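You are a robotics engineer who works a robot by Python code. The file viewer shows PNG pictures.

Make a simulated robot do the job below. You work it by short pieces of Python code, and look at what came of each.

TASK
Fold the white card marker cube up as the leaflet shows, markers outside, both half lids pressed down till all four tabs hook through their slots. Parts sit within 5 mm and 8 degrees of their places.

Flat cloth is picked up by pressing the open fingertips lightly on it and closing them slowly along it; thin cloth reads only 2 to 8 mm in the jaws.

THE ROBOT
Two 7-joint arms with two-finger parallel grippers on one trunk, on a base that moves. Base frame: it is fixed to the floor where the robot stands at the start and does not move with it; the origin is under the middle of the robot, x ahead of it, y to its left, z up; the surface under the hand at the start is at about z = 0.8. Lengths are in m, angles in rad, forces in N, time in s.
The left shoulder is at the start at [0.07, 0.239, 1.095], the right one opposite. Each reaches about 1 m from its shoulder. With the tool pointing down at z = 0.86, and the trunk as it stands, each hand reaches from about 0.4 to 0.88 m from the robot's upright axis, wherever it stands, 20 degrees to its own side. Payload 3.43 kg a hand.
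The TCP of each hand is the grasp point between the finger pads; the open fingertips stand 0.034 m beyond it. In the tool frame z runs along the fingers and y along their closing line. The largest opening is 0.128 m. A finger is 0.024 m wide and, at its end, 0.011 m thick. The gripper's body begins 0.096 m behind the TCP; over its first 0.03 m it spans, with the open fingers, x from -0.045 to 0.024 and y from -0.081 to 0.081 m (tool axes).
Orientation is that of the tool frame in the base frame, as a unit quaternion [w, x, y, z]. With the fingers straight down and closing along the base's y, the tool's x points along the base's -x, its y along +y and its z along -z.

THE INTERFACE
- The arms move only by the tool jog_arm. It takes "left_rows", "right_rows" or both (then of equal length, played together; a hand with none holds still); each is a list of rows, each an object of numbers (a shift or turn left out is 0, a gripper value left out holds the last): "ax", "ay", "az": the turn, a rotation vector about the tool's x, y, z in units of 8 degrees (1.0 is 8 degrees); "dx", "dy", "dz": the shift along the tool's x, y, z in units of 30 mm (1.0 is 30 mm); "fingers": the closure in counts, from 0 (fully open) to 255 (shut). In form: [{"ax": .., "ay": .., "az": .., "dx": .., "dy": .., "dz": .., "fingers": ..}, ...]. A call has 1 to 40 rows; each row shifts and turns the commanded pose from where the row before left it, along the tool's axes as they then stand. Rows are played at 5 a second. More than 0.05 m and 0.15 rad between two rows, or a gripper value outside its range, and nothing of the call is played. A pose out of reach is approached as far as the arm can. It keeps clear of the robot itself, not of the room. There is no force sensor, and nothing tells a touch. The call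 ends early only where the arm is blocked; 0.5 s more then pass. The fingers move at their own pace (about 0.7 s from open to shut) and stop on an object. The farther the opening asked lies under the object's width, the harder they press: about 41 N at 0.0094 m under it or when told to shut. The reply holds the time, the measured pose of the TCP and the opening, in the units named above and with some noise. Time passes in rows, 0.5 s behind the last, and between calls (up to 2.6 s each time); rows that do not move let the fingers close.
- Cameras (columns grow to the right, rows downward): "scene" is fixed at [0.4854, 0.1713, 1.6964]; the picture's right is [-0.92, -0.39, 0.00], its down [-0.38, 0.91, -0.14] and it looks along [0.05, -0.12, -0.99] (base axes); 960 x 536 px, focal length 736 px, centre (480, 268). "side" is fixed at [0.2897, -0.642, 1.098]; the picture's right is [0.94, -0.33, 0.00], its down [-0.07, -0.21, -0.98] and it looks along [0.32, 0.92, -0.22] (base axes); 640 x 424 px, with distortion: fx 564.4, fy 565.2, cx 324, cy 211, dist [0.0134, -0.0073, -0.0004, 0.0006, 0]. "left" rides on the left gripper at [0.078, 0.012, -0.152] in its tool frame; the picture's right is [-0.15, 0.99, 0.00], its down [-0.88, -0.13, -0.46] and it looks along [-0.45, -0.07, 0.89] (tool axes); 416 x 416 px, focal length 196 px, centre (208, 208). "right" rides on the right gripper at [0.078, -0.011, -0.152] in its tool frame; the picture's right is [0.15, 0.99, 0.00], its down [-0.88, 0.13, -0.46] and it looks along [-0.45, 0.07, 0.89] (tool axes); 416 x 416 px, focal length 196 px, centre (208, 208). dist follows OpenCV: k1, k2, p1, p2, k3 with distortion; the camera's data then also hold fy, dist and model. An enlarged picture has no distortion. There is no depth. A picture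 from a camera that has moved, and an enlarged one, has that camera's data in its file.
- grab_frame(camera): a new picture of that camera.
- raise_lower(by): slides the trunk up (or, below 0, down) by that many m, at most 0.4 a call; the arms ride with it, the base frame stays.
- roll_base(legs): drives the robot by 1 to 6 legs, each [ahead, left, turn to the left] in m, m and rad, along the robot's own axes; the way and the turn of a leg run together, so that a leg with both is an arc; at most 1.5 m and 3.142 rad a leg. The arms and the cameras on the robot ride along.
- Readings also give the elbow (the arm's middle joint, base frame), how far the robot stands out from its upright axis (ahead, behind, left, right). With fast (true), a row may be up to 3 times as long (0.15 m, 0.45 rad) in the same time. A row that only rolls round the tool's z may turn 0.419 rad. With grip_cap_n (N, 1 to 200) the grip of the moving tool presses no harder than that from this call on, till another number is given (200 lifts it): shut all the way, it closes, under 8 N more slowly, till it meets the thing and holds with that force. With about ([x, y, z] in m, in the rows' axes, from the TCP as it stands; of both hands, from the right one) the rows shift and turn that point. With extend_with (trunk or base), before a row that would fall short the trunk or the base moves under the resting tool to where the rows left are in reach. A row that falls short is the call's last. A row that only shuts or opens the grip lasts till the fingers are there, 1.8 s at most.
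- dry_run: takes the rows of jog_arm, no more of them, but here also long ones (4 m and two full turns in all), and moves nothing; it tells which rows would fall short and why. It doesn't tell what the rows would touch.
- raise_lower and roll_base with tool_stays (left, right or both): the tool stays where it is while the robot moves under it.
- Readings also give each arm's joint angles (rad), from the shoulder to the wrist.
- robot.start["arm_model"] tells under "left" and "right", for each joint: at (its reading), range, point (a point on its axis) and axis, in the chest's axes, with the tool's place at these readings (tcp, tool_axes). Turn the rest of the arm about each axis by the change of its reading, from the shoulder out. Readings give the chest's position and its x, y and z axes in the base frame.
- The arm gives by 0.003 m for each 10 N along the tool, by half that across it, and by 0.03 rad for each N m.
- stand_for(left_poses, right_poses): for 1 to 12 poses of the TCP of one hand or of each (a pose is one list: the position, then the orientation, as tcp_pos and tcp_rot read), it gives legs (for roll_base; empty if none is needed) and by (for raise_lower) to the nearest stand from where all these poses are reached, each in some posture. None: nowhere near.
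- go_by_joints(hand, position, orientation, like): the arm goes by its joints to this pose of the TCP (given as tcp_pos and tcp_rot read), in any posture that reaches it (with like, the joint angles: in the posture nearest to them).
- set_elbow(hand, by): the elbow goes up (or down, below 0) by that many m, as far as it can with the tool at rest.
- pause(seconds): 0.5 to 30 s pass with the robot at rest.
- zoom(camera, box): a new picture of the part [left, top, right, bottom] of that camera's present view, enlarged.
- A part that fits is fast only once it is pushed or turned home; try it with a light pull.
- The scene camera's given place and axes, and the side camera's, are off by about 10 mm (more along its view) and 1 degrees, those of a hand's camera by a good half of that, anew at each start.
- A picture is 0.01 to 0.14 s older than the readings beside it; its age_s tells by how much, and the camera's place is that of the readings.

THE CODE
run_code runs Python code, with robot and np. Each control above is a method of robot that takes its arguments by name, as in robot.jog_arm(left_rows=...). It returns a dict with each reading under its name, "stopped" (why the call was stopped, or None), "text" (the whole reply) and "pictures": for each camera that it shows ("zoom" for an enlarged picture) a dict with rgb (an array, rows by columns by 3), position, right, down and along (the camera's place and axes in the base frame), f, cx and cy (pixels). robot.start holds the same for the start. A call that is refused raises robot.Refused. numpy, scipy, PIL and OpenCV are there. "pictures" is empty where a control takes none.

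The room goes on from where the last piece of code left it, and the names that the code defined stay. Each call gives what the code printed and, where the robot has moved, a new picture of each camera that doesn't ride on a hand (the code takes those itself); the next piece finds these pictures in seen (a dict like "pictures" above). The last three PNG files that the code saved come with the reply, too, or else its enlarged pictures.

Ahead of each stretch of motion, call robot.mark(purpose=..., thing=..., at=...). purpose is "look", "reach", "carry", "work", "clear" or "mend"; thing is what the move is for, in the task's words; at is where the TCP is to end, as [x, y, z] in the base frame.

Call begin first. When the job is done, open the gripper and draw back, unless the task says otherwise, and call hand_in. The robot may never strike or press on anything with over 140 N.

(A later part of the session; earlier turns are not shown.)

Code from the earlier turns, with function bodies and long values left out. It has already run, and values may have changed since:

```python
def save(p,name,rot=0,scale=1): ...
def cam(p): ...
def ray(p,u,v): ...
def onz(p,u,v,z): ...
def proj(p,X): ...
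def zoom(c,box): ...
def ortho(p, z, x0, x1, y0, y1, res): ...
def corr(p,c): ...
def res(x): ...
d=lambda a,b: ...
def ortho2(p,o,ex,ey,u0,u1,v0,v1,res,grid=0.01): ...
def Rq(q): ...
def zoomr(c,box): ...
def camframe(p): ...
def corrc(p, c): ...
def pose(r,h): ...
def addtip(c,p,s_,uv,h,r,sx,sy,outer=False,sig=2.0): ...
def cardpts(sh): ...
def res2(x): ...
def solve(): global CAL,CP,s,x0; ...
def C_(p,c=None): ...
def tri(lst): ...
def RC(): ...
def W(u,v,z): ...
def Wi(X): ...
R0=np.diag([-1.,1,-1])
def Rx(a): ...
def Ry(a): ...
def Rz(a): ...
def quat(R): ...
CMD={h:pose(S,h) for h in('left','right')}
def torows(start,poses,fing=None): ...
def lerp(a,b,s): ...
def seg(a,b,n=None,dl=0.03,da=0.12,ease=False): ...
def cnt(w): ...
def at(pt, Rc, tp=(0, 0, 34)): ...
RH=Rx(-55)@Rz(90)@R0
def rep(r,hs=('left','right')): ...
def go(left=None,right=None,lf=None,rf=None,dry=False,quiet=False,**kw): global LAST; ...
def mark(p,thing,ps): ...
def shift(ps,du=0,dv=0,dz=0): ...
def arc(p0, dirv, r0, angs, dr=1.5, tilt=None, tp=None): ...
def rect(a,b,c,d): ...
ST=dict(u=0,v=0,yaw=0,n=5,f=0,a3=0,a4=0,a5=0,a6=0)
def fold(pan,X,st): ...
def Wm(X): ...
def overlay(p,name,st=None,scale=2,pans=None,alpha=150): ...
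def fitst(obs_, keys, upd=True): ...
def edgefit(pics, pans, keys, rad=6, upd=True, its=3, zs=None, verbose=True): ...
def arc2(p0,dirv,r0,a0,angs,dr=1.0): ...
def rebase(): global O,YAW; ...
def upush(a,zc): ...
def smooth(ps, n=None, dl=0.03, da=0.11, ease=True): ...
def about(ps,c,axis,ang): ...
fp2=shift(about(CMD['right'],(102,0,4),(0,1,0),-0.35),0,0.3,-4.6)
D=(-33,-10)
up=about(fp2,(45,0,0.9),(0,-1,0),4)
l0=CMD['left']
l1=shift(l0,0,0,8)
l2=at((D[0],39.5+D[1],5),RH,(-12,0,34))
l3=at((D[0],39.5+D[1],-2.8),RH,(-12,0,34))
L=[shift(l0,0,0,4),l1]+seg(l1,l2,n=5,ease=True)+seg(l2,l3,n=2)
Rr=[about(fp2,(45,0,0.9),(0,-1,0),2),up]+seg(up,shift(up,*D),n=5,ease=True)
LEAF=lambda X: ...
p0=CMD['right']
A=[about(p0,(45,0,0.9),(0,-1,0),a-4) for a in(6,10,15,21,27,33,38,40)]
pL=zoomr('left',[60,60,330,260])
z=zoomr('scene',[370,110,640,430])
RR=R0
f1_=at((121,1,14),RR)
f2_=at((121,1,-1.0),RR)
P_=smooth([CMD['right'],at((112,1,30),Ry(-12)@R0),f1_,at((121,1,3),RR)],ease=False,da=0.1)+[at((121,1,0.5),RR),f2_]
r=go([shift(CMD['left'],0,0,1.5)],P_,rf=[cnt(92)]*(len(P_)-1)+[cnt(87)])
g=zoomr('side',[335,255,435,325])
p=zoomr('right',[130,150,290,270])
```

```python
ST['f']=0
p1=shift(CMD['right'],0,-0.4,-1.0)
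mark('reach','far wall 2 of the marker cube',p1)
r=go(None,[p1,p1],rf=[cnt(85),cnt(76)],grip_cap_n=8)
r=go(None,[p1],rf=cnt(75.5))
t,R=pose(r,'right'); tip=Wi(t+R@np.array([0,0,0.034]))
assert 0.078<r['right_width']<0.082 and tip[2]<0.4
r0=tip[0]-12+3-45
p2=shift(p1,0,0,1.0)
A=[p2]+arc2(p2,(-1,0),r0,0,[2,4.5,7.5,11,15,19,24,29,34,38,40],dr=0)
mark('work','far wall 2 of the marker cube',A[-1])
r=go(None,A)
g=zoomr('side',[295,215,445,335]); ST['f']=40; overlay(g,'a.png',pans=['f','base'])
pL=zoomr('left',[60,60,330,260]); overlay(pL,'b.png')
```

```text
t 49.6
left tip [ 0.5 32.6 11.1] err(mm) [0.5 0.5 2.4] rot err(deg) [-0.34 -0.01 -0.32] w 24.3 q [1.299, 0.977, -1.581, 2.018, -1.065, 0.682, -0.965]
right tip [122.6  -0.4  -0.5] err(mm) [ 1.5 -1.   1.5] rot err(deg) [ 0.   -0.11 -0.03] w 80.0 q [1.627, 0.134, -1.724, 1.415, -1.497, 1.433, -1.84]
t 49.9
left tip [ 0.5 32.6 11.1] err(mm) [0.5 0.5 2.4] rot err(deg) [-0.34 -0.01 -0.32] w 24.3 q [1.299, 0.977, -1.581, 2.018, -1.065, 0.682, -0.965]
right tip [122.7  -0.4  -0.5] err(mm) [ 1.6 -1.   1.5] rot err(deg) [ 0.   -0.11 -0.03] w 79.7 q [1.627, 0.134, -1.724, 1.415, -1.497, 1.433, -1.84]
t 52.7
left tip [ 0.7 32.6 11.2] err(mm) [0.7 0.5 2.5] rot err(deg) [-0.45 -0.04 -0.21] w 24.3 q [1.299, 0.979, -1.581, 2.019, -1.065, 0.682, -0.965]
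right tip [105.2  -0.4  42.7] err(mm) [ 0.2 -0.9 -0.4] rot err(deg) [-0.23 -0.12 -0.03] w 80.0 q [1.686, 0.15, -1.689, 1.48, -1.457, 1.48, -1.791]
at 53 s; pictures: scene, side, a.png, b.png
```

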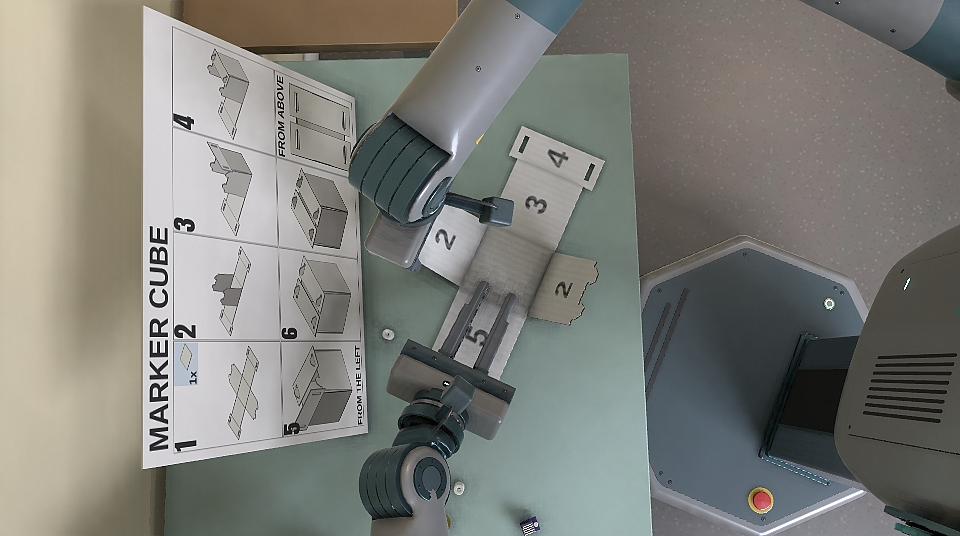

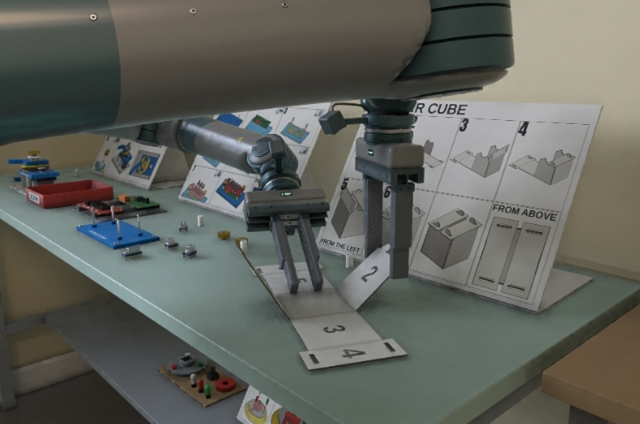

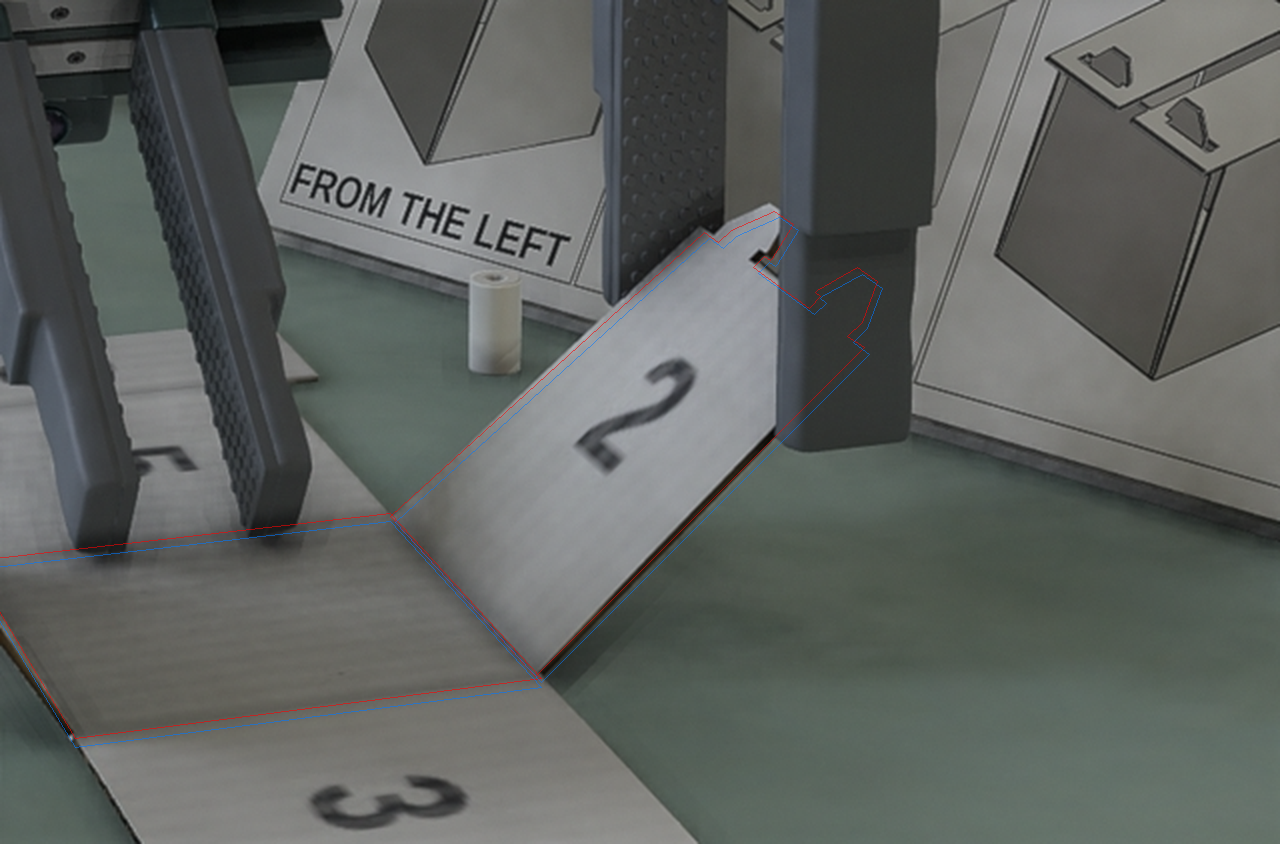

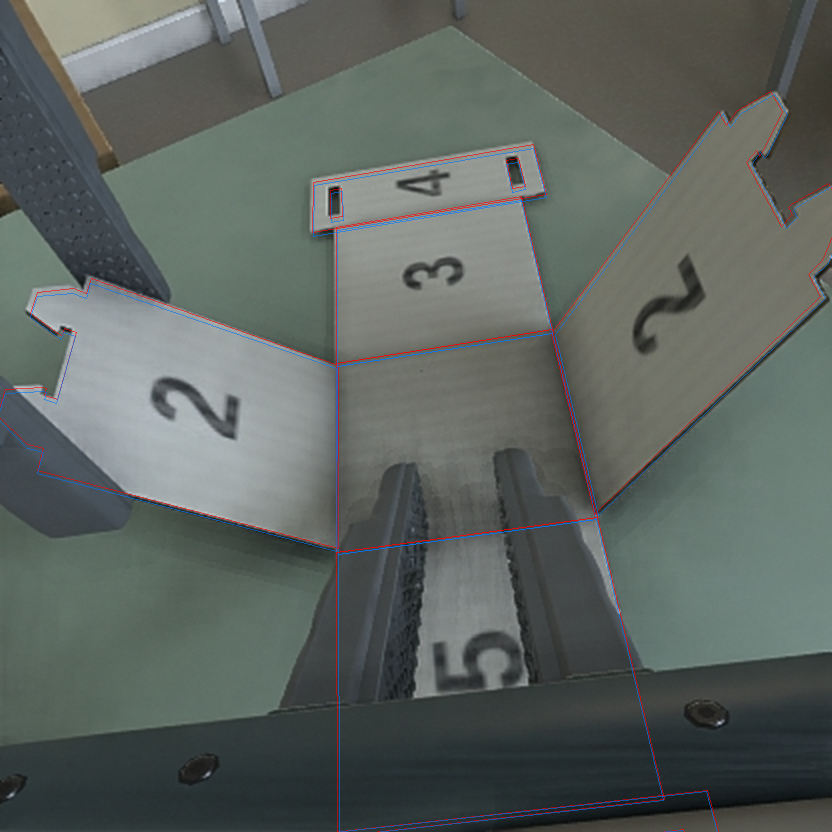

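```python
p0=CMD['right']; err=np.array([0.2,-0.9,-0.4])
r0=67; a0=40.7
piv0=np.array([45+r0*np.cos(np.radians(a0)),0,0.9+r0*np.sin(np.radians(a0))])
def farpose(a,tilt,dr):
    pv=np.array([45+(r0-dr)*np.cos(np.radians(a)),0,0.9+(r0-dr)*np.sin(np.radians(a))])
    ps=about(p0,piv0-err*[1,0,1],(0,-1,0),tilt); d=pv-piv0
    return shift(ps,d[0],0,d[2])
angs=[43,48,55,62,69,76,83,90,97,104,110,115,118,120]
tl=lambda a:(a-a0)*56/(120-a0)
A=[farpose(a,tl(a),min(1.2,(a-a0)/20)) for a in angs]
L=[shift(CMD['left'],0,0,-1.2)]
go(L,A,dry=True)
for k in(50,45): go(L,[farpose(a,tl(a)*k/56,1) for a in angs],dry=True)
```

```text
14 rows: every row is in reach
14 rows: every row is in reach
14 rows: every row is in reach
at 53 s; pictures: scene, side
```

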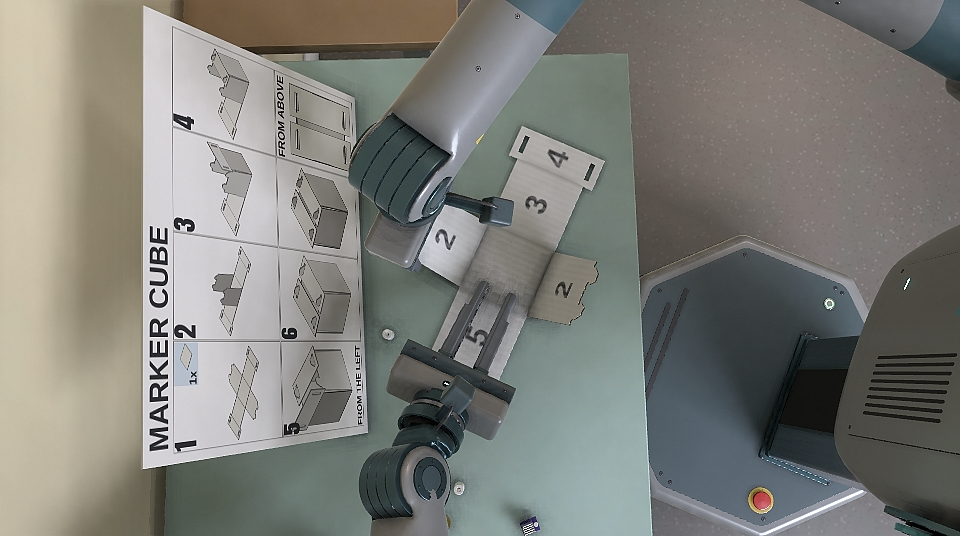

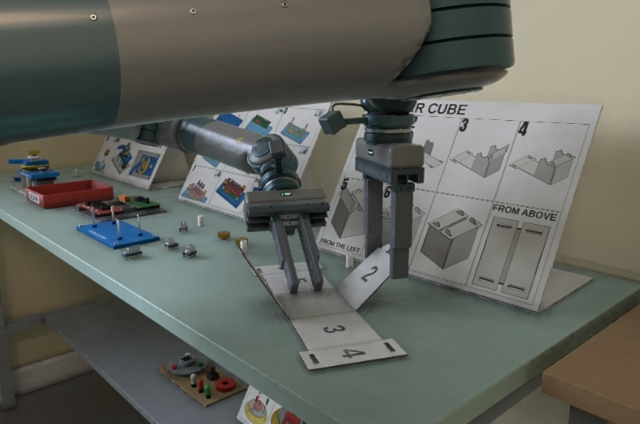

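```python
mark('work','far wall 2 of the marker cube',A[-1])
r=go(L,A)
g=zoomr('side',[255,205,415,335]); ST['f']=120; overlay(g,'a.png',pans=['f','base'])
pL=zoomr('left',[90,30,330,260]); overlay(pL,'b.png')
```

```text
t 55.8
left tip [-1.1 32.1 11.7] err(mm) [-1.1  0.1  4.2] rot err(deg) [-0.45 -0.04 -0.21] w 24.3 q [1.297, 0.977, -1.58, 2.018, -1.063, 0.682, -0.967]
right tip [18.5 -0.2 65.6] err(mm) [-0.1 -0.8  0.6] rot err(deg) [ 0.04  0.05 -0.11] w 80.0 q [1.876, -0.11, -2.063, 2.297, -2.3, 1.766, -0.611]
at 56 s; pictures: scene, side, a.png, b.png
```

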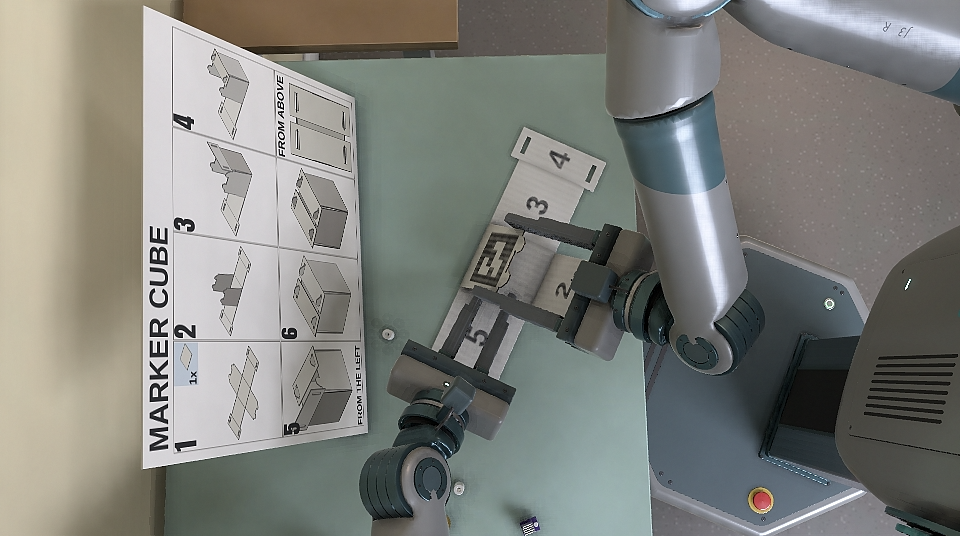

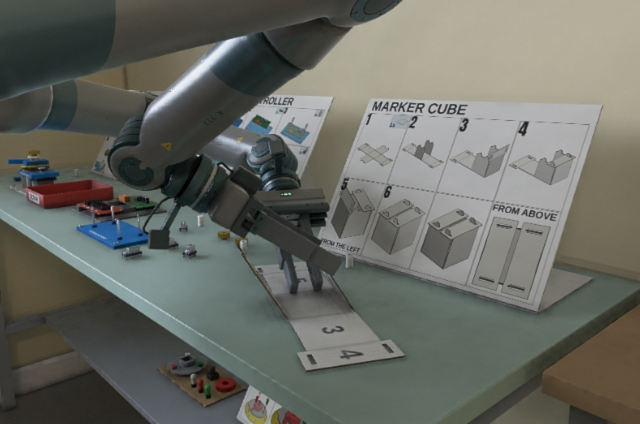

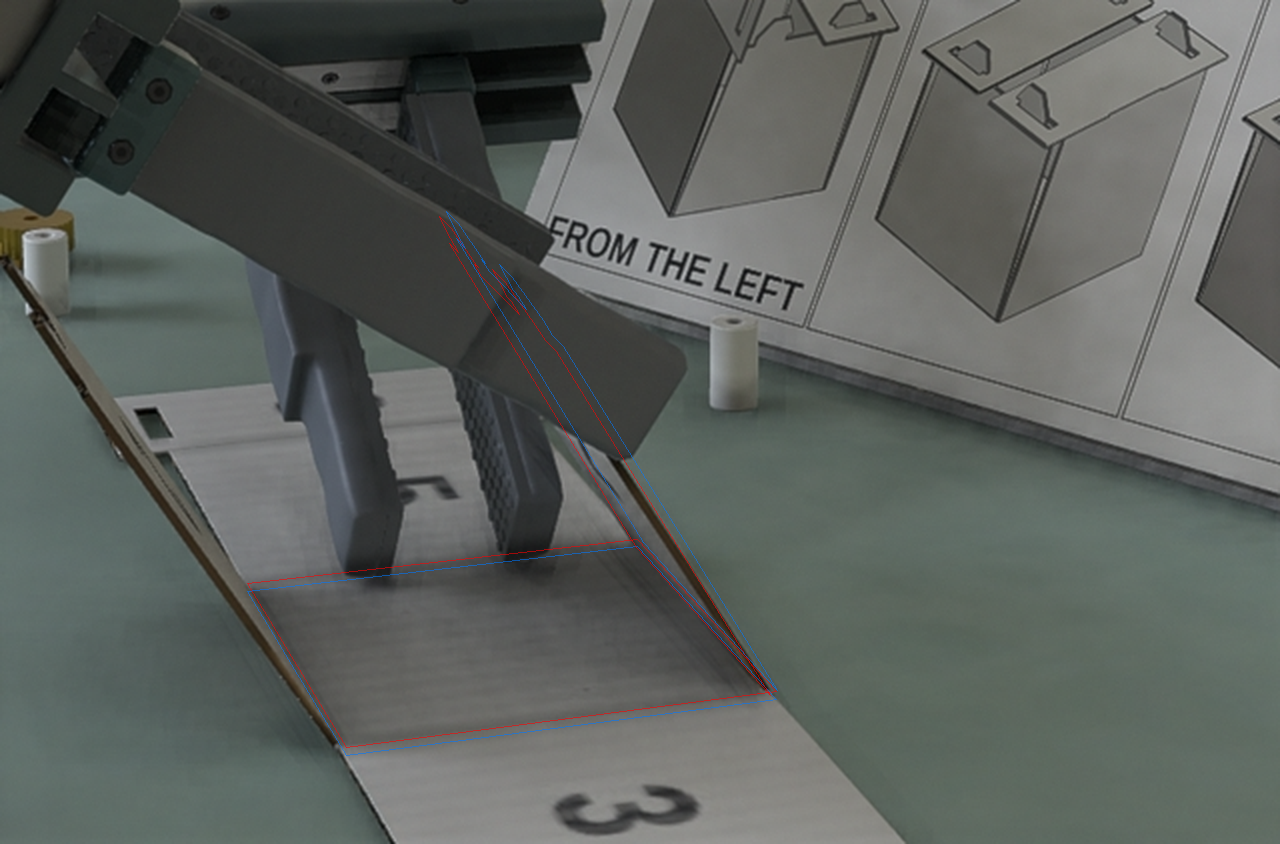

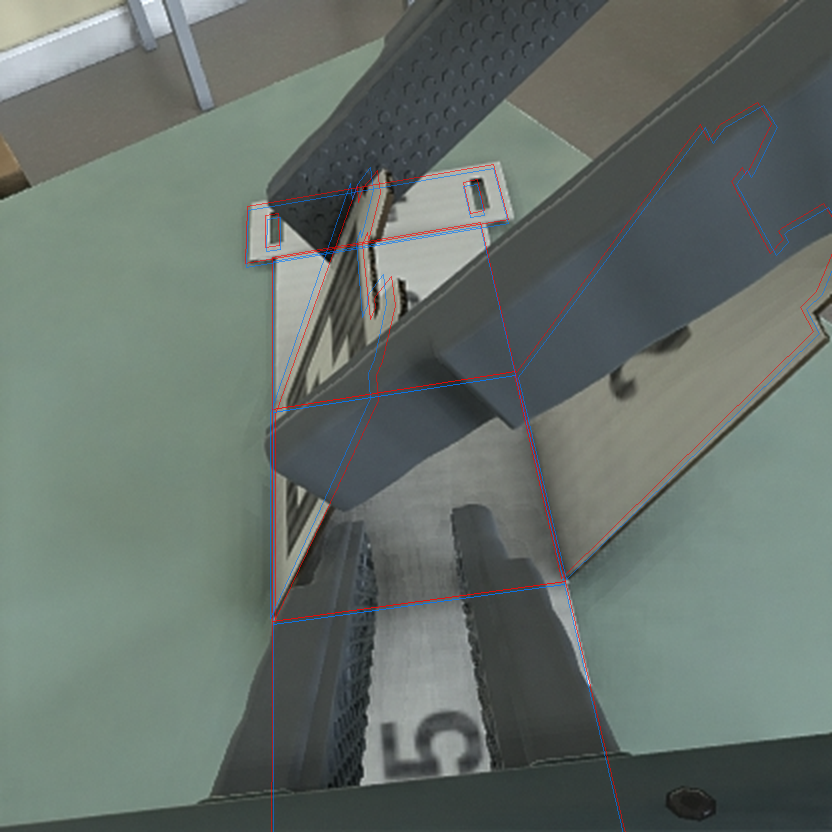

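```python
B=[farpose(a,tl(a),1.2) for a in(117,111,104,97,91,88,87.5)]
mark('work','far wall 2 of the marker cube',B[-1])
r=go(None,B)
l0=CMD['left']
LT=(-12,0,34)
la=at((-1,42,5),RH,LT); lb=at((-3,55,6),RH,LT); lc=at((-8,64,6),RH,LT); ld=at((-13,66,6),RH,LT)
L=[shift(l0,0,0,3),la,at((-1,48,6),RH,LT),lb,at((-5,62,6),RH,LT),lc,ld]
le=at((-13,15,1.5),RH,LT)
go(L+seg(ld,le,n=5),dry=True)
mark('reach','both walls 2 of the marker cube',ld)
r=go(L,lf=[cnt(w) for w in(24,24,40,55,70,128,128)])
ST['f']=88
g=zoomr('side',[235,195,415,345]); overlay(g,'a.png',pans=['f','base','n','3'])
pL=zoomr('left',[60,20,360,280]); overlay(pL,'b.png')
```

```text
t 57.4
left tip [-1.  32.  11.7] err(mm) [-1.  -0.   4.2] rot err(deg) [-0.45 -0.04 -0.21] w 24.3 q [1.297, 0.979, -1.58, 2.018, -1.061, 0.682, -0.967]
right tip [58.1  0.1 70.7] err(mm) [ 1.7 -0.6  0.2] rot err(deg) [-0.08  0.28  0.35] w 79.8 q [1.909, 0.11, -1.904, 2.072, -1.948, 1.395, -1.086]
12 rows: every row is in reach
t 59.2
left tip [-14.   59.3  17.4] err(mm) [-0.9  0.2  1.5] rot err(deg) [-0.12  0.01 -0.06] w 127.9 q [1.288, 1.052, -1.562, 2.056, -1.044, 0.707, -0.99]
right tip [58.2  0.3 70.7] err(mm) [ 1.8 -0.3  0.2] rot err(deg) [-0.19  0.16  0.31] w 79.8 q [1.909, 0.11, -1.904, 2.073, -1.951, 1.396, -1.082]
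at 59 s; pictures: scene, side, a.png, b.png
```

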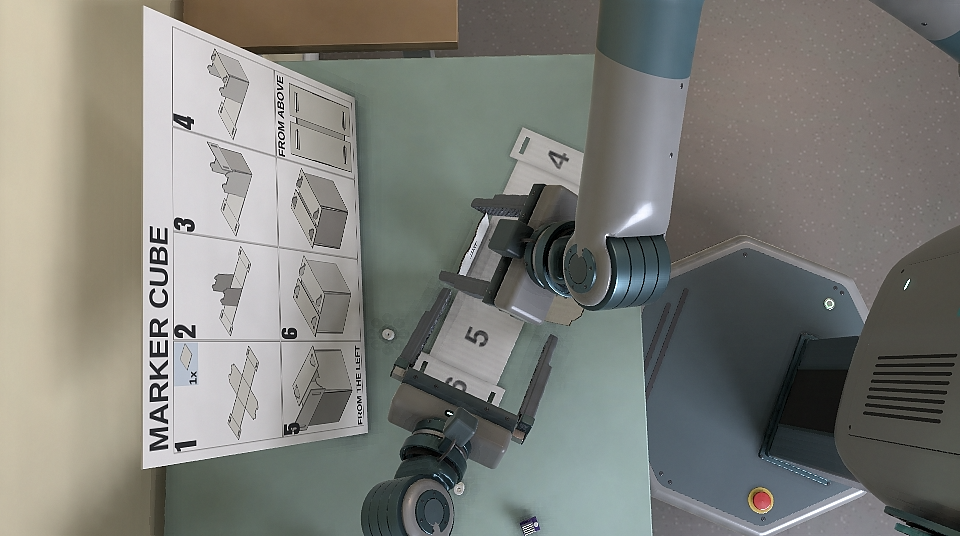

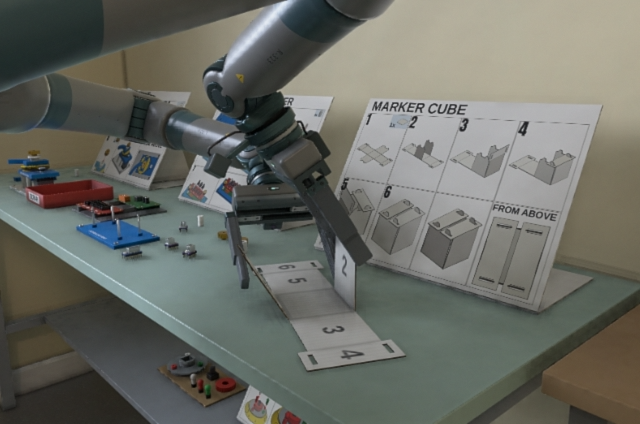

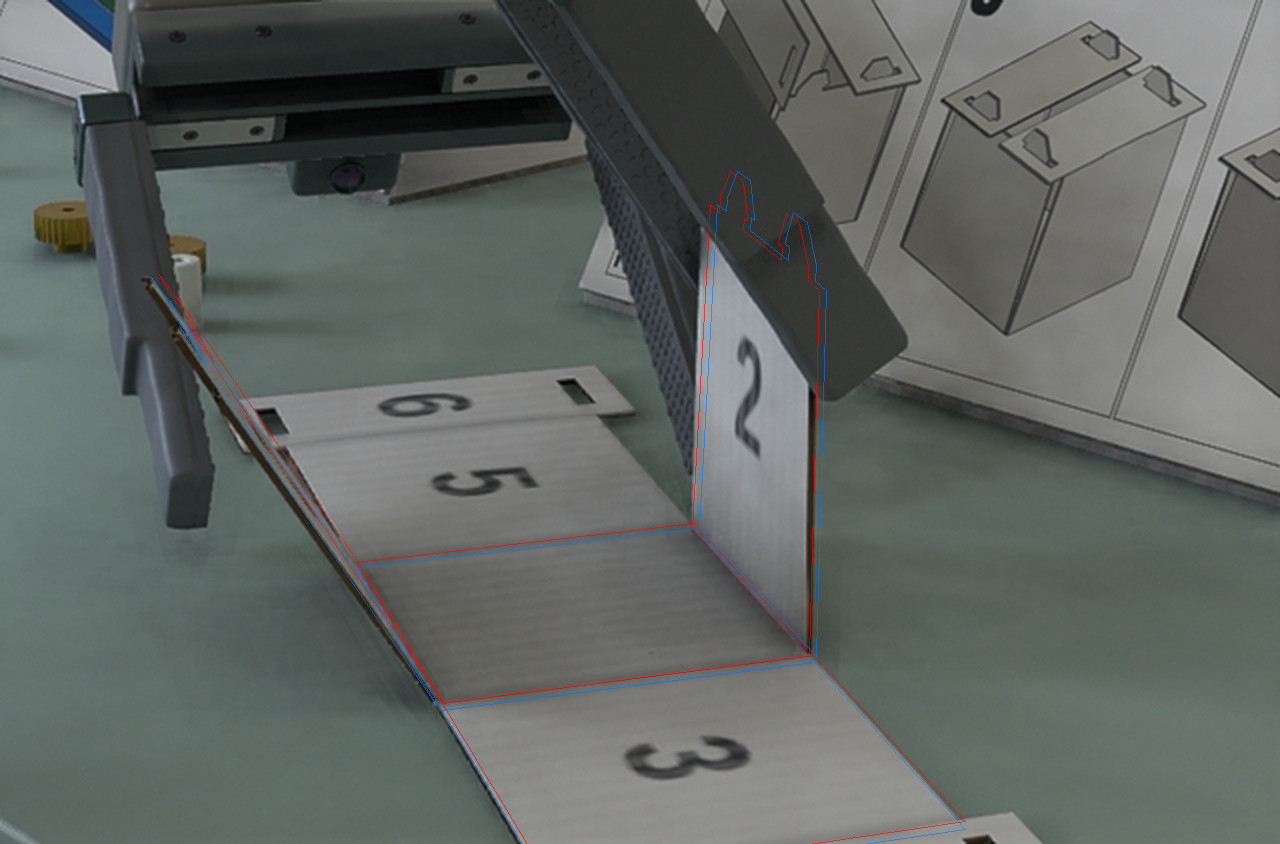

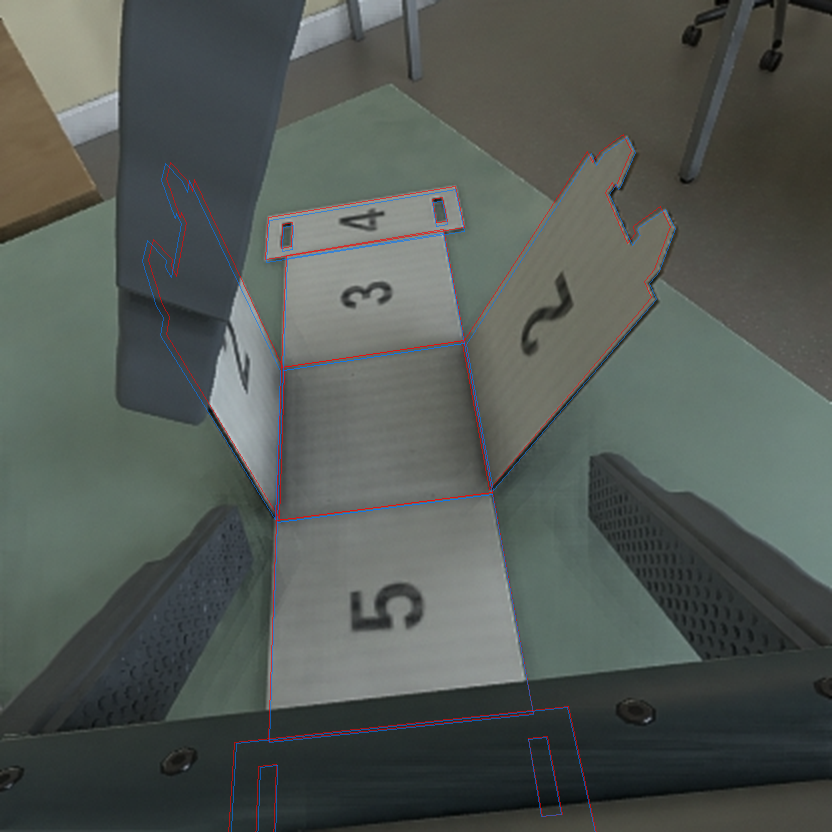

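```python
z=zoomr('scene',[400,110,660,430]); ST['f']=88.7; ST['n']=58.7
edgefit([z,pL],['3','4','5'],['u','v','yaw'],rad=4)
print(ST)
rebase()
le=at((-13,13,0.3),RH,LT)
L=smooth([CMD['left'],at((-13,55,1.5),RH,LT),at((-13,35,0.3),RH,LT),le],n=6)
W_=[128]*6
for u,w in((-10,128),(-6,122),(-3,115),(-1,108),(0.5,102),(0.8,97),(0.8,93)):
    L.append(at((u,13,0.0),RH,LT)); W_.append(w)
go(L,dry=True)
mark('work','both walls 2 of the marker cube',L[-1])
r=go(L,lf=[cnt(w) for w in W_],grip_cap_n=8)
ST['n']=89; ST['f']=89
g=zoomr('side',[255,205,395,335]); overlay(g,'a.png',pans=['f','base','n','3'])
pL=zoomr('left',[70,20,350,300]); overlay(pL,'b.png')
```

```text
{'u': np.float64(0.01), 'v': np.float64(-0.76), 'yaw': np.float64(-0.04)} 343 inl 0.8
{'u': np.float64(0.008160498900024014), 'v': np.float64(-0.7587847990882859), 'yaw': np.float64(-0.04388644605187131), 'n': 58.7, 'f': 88.7, 'a3': 0, 'a4': 0, 'a5': 0, 'a6': 0}
13 rows: every row is in reach
t 63.2
left tip [-0.1  5.7 10.8] err(mm) [-0.8 -0.5  1.1] rot err(deg) [ 0.16  0.23 -0.12] w 95.4 q [1.339, 0.923, -1.621, 2.04, -1.133, 0.634, -0.853]
right tip [58.2  1.2 70.7] err(mm) [ 1.8 -0.3  0.2] rot err(deg) [-0.08  0.17  0.35] w 79.8 q [1.916, 0.112, -1.897, 2.073, -1.941, 1.396, -1.087]
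at 63 s; pictures: scene, side, a.png, b.png
```

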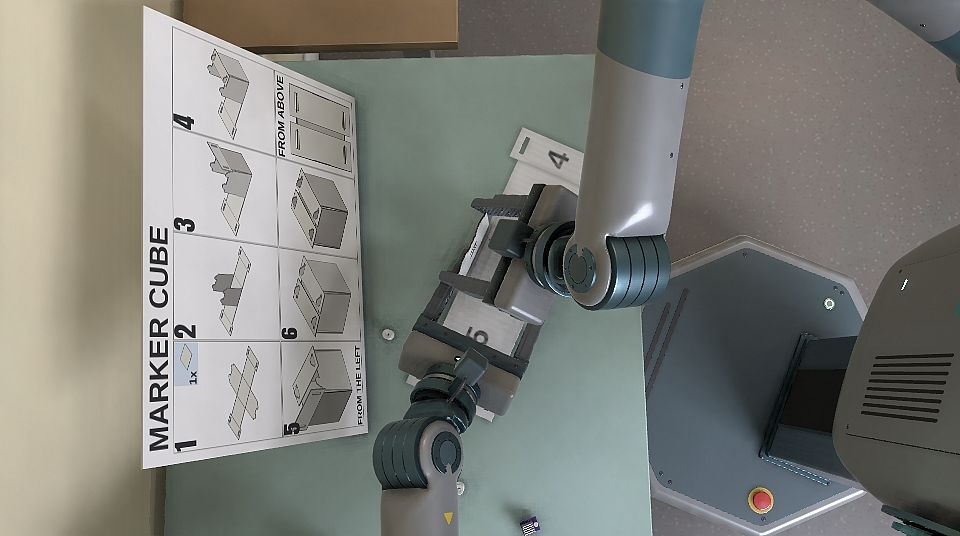

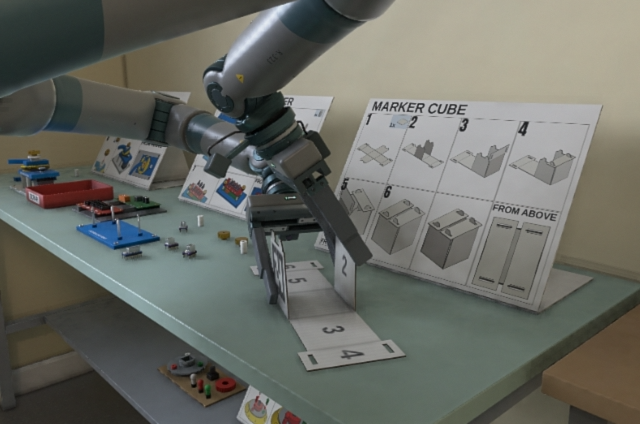

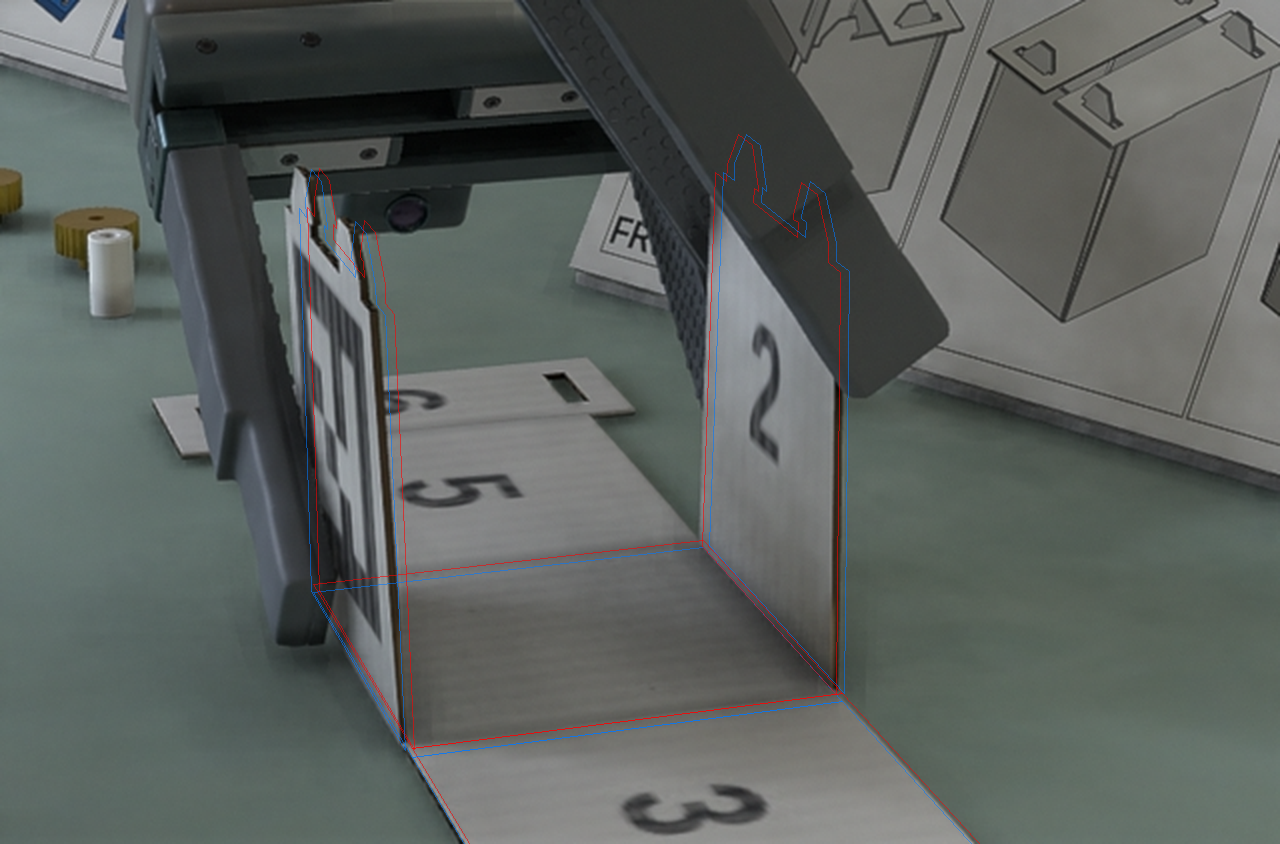

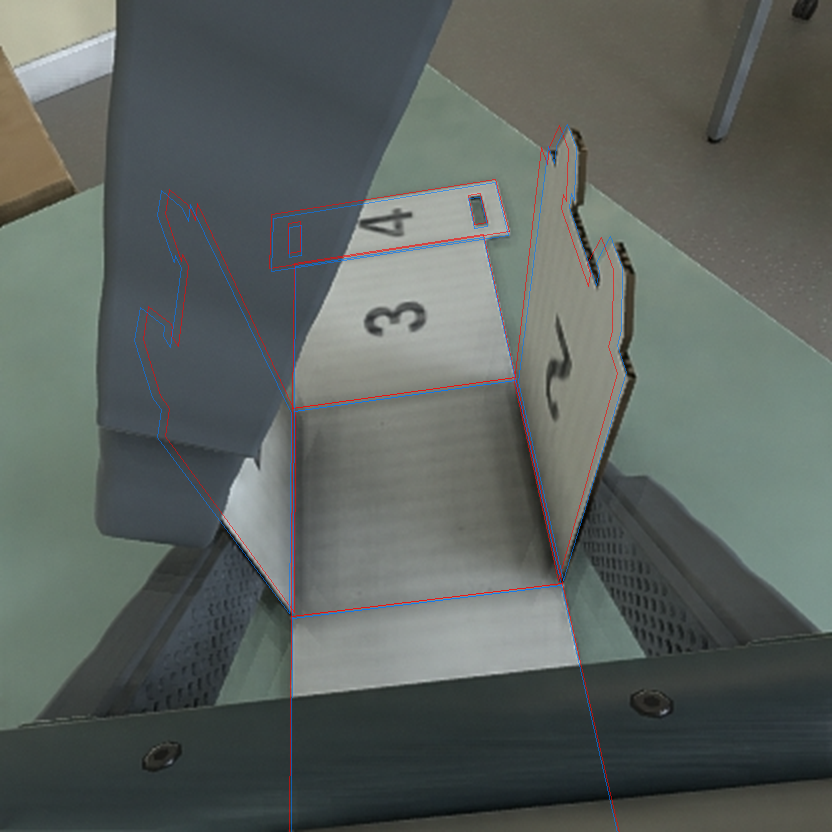

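```python
R3=Rz(-90)@R0
print(R3.round(1))
p0=CMD['right']
mark('work','both walls 2 of the marker cube',shift(CMD['left'],0,0,-1.4))
r=go([shift(CMD['left'],-0.3,0,-1.4)]*2,[p0,shift(p0,0,0,1.5)],lf=cnt(90.6),rf=cnt(90),grip_cap_n=8)
w3=at((0,-101,4),R3)
P_=smooth([CMD['right'],at((50,-1,98),Ry(-29)@R0),at((36,-25,122),Rz(-20)@Ry(-18)@R0),at((12,-85,100),Rz(-65)@Ry(-4)@R0),at((0,-101,35),R3),w3])
go(None,P_,dry=True)
mark('reach','wall 3 of the marker cube',w3)
r=go(None,P_,rf=[cnt(90)]*5+[cnt(102)],grip_cap_n=20)
ST['n']=90; ST['f']=90
pL=zoomr('left',[70,20,350,300]); overlay(pL,'b.png')
p=zoomr('right',[90,60,330,280]); overlay(p,'a.png')
```

```text
[[-0.  1.  0.]
 [ 1.  0.  0.]
 [ 0.  0. -1.]]
t 64.3
left tip [-0.6  6.  10.5] err(mm) [-1.  -0.1  2. ] rot err(deg) [-0.2   0.   -0.19] w 90.0 q [1.333, 0.927, -1.62, 2.042, -1.134, 0.63, -0.857]
right tip [56.7  0.8 71.8] err(mm) [ 0.1 -0.6 -0.4] rot err(deg) [-0.02 -0.31 -0.23] w 89.7 q [1.918, 0.11, -1.899, 2.077, -1.946, 1.403, -1.072]
24 rows: every row is in reach
t 69.5
left tip [-1.1  5.8  9.7] err(mm) [-1.6 -0.2  1.1] rot err(deg) [-0.45 -0.04 -0.08] w 91.7 q [1.323, 0.929, -1.614, 2.039, -1.127, 0.627, -0.871]
right tip [   0.2 -101.1    4.3] err(mm) [0.1 0.  0.3] rot err(deg) [-0.16 -0.16  0.27] w 101.6 q [1.817, 0.386, -1.925, 2.007, -1.473, 1.244, 0.019]
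at 70 s; pictures: scene, side, b.png, a.png
```

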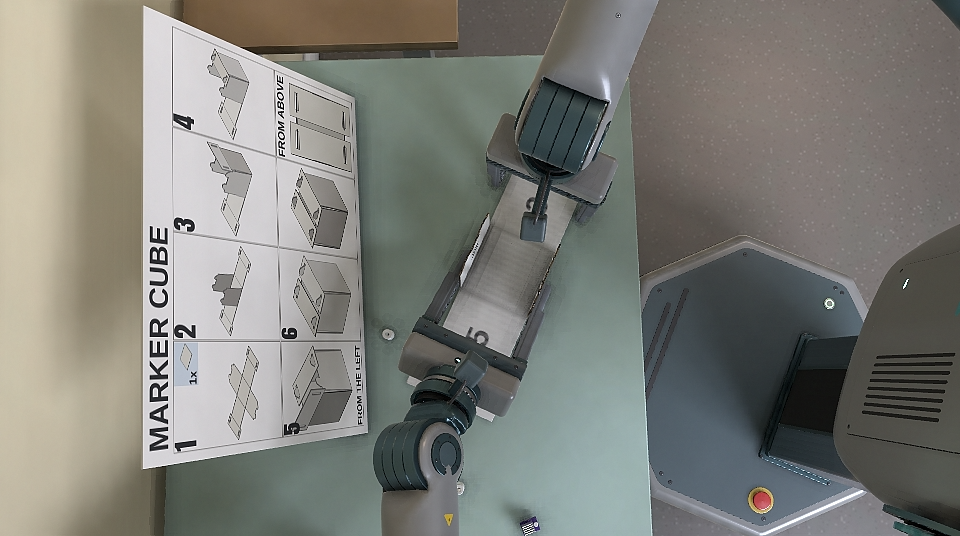

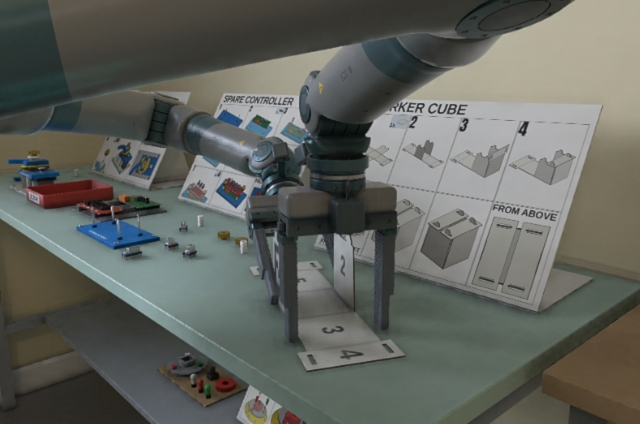

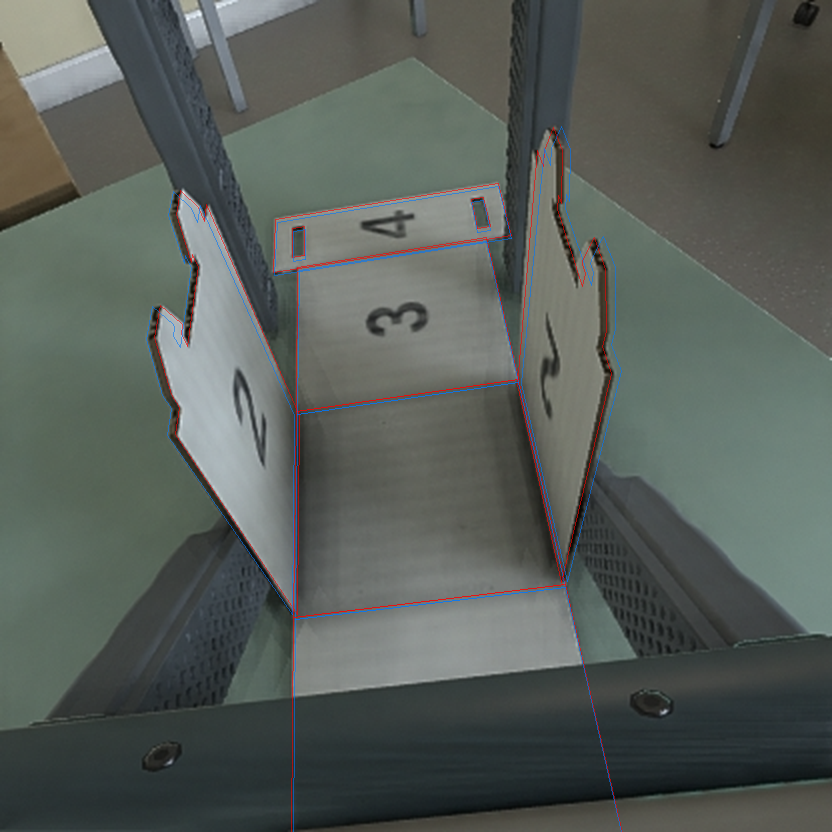

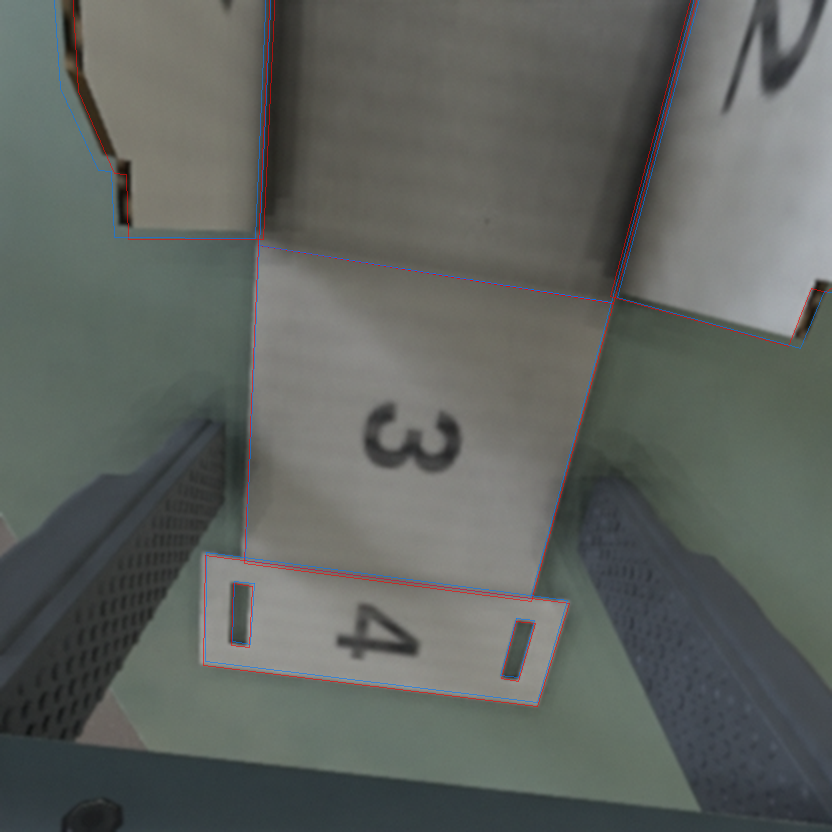

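```python
p1=shift(CMD['right'],0,0,-6.2)
mark('reach','wall 3 of the marker cube',p1)
r=go([CMD['left']],seg(CMD['right'],p1,n=3)+[p1],lf=cnt(88.5),rf=[cnt(102),cnt(98),cnt(95),cnt(86)],grip_cap_n=8)
r=go(None,[p1],rf=cnt(85.5))
pL=zoomr('left',[70,20,350,300]); overlay(pL,'b.png')
p=zoomr('right',[90,60,330,280]); overlay(p,'a.png')
```

```text
t 71.2
left tip [-1.3  5.6  9.8] err(mm) [-2.  -0.4  1.3] rot err(deg) [-0.16 -0.1   0.32] w 91.1 q [1.332, 0.927, -1.623, 2.042, -1.143, 0.625, -0.852]
right tip [   0.  -102.    -0.9] err(mm) [ 0.  -1.   1.3] rot err(deg) [-0.    0.    0.43] w 89.3 q [1.806, 0.387, -1.929, 2.007, -1.48, 1.239, 0.021]
t 71.5
left tip [-1.3  5.6  9.8] err(mm) [-2.  -0.4  1.3] rot err(deg) [-0.16 -0.1   0.32] w 91.1 q [1.332, 0.927, -1.623, 2.042, -1.143, 0.625, -0.852]
right tip [   0.  -102.    -0.9] err(mm) [ 0.  -1.   1.3] rot err(deg) [-0.    0.    0.43] w 88.9 q [1.806, 0.387, -1.929, 2.007, -1.48, 1.239, 0.021]
at 72 s; pictures: scene, side, b.png, a.png
```

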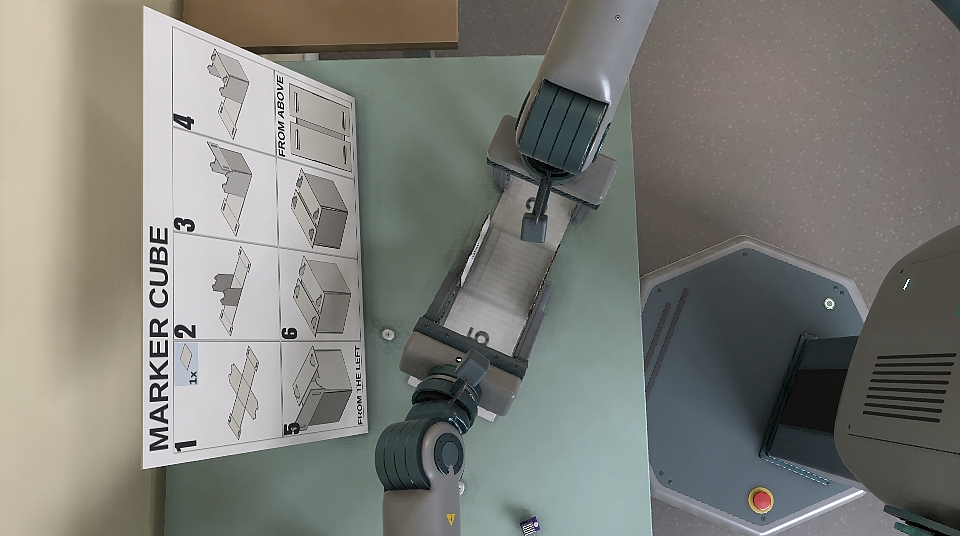

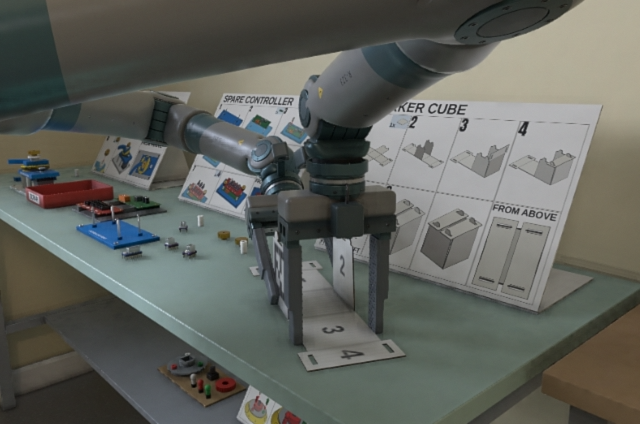

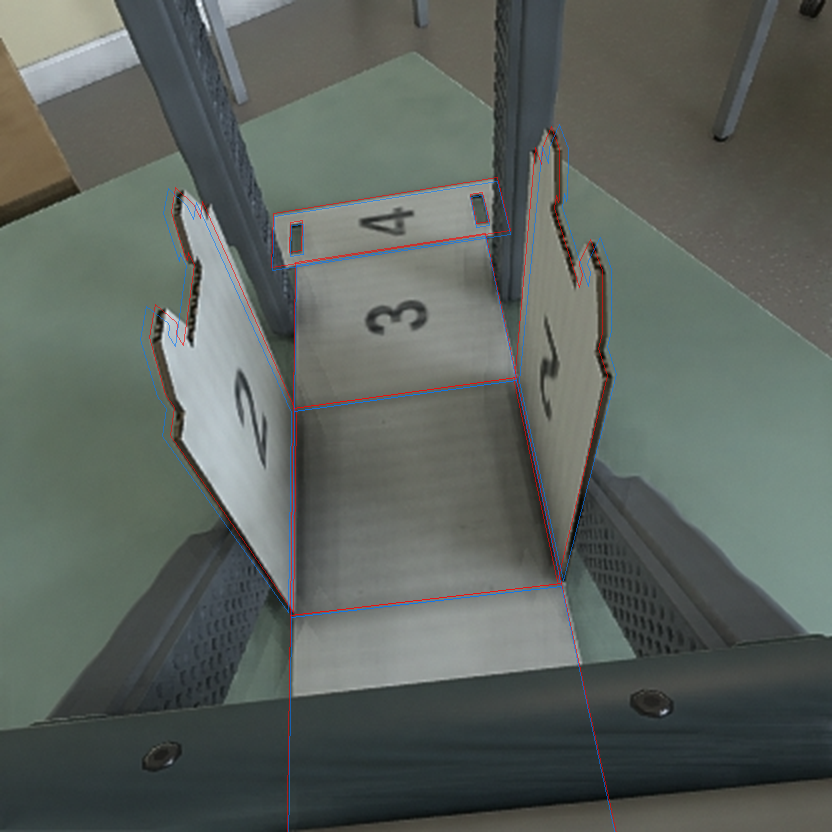

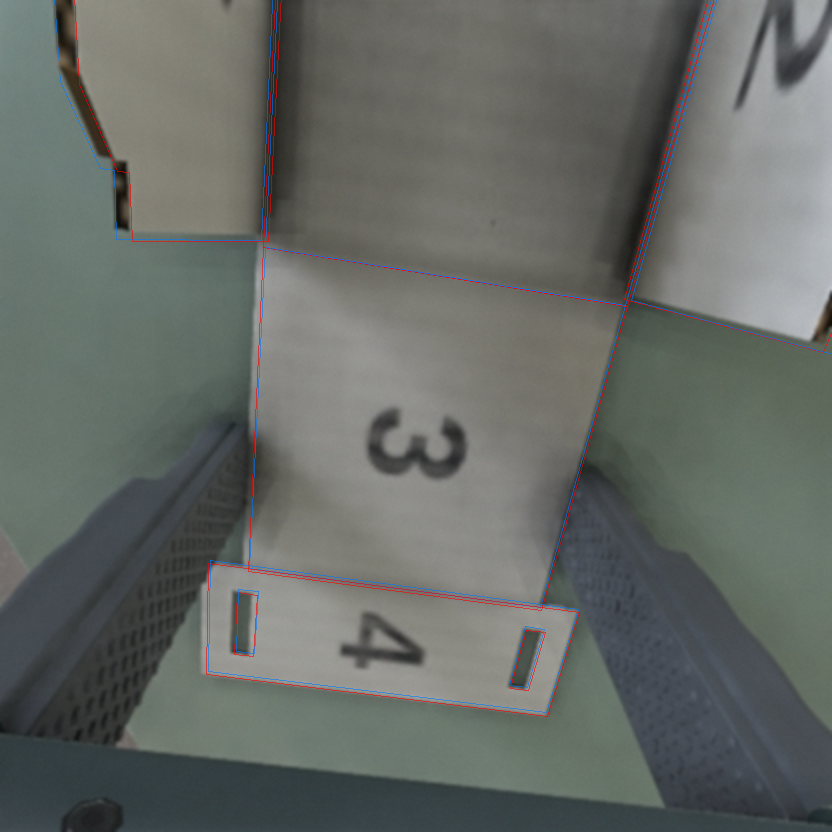

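```python
def walk(pcmd,vtip,sgn,angs,share=0.33):
    # sgn=-1: wall 3, +1: wall 5.  2-D rolling of the wall's edge on the pad; returns commanded poses
    # coordinates: x outward from the crease, z up
    c=np.array([abs(vtip)-45.,-1.0]); th=0.; a=0.; out=[]
    def r2(x,ang): s_,c_=np.sin(ang),np.cos(ang); return np.array([c_*x[0]-s_*x[1],s_*x[0]+c_*x[1]])
    c0=c.copy()
    for tgt in angs:
        while a<np.radians(tgt)-1e-9:
            da=min(np.radians(0.25),np.radians(tgt)-a)
            rs=np.arange(20,89,0.2); pts=np.array([r2((r_,h),a) for r_ in rs for h in(-0.6,0,0.6)])
            loc=np.array([r2(p-c,-th) for p in pts]); m=(np.abs(loc[:,0])<12)&(loc[:,1]>0)
            pv=r2(pts[m].mean(0),da); c=r2(c,da); c=pv+r2(c-pv,-(1-share)*da); th+=share*da; a+=da
        ps=about(pcmd,(0,sgn*(45+c0[0]),0),(sgn,0,0),np.degrees(th))
        out.append(shift(ps,0,sgn*(c[0]-c0[0]),c[1]-c0[1]))
    print('tip',c.round(1),'overlap',m.sum()*0.2/3)
    return out
p2=shift(CMD['right'],0,0,1.0)
angs3=[2,5,9,14,20,26,32,38,44,50,54,56]
A3=[p2]+walk(p2,-102,-1,angs3)
print(A3[-1][1].round(2))
go(None,A3,dry=True)
mark('work','wall 3 of the marker cube',A3[-1])
r=go(None,A3)
ST['a3']=56
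g=zoomr('side',[255,215,425,375]); overlay(g,'a.png')
pL=zoomr('left',[70,0,350,300]); overlay(pL,'b.png')
```

```text
tip [29.9 48.8] overlap 10.0
[[ 0.03  1.   -0.01]
 [ 0.95 -0.03 -0.32]
 [-0.32 -0.   -0.95]]
13 rows: every row is in reach
t 74.5
left tip [-0.8  6.5  9.6] err(mm) [-1.4  0.3  1.3] rot err(deg) [0.17 0.01 0.17] w 91.1 q [1.335, 0.927, -1.625, 2.044, -1.147, 0.625, -0.846]
right tip [  1.  -76.4  47.8] err(mm) [ 0.9 -1.8 -0.7] rot err(deg) [-0.56 -0.15 -0.14] w 88.9 q [1.904, 0.113, -1.934, 1.808, -1.295, 1.522, 0.044]
at 74 s; pictures: scene, side, a.png, b.png
```

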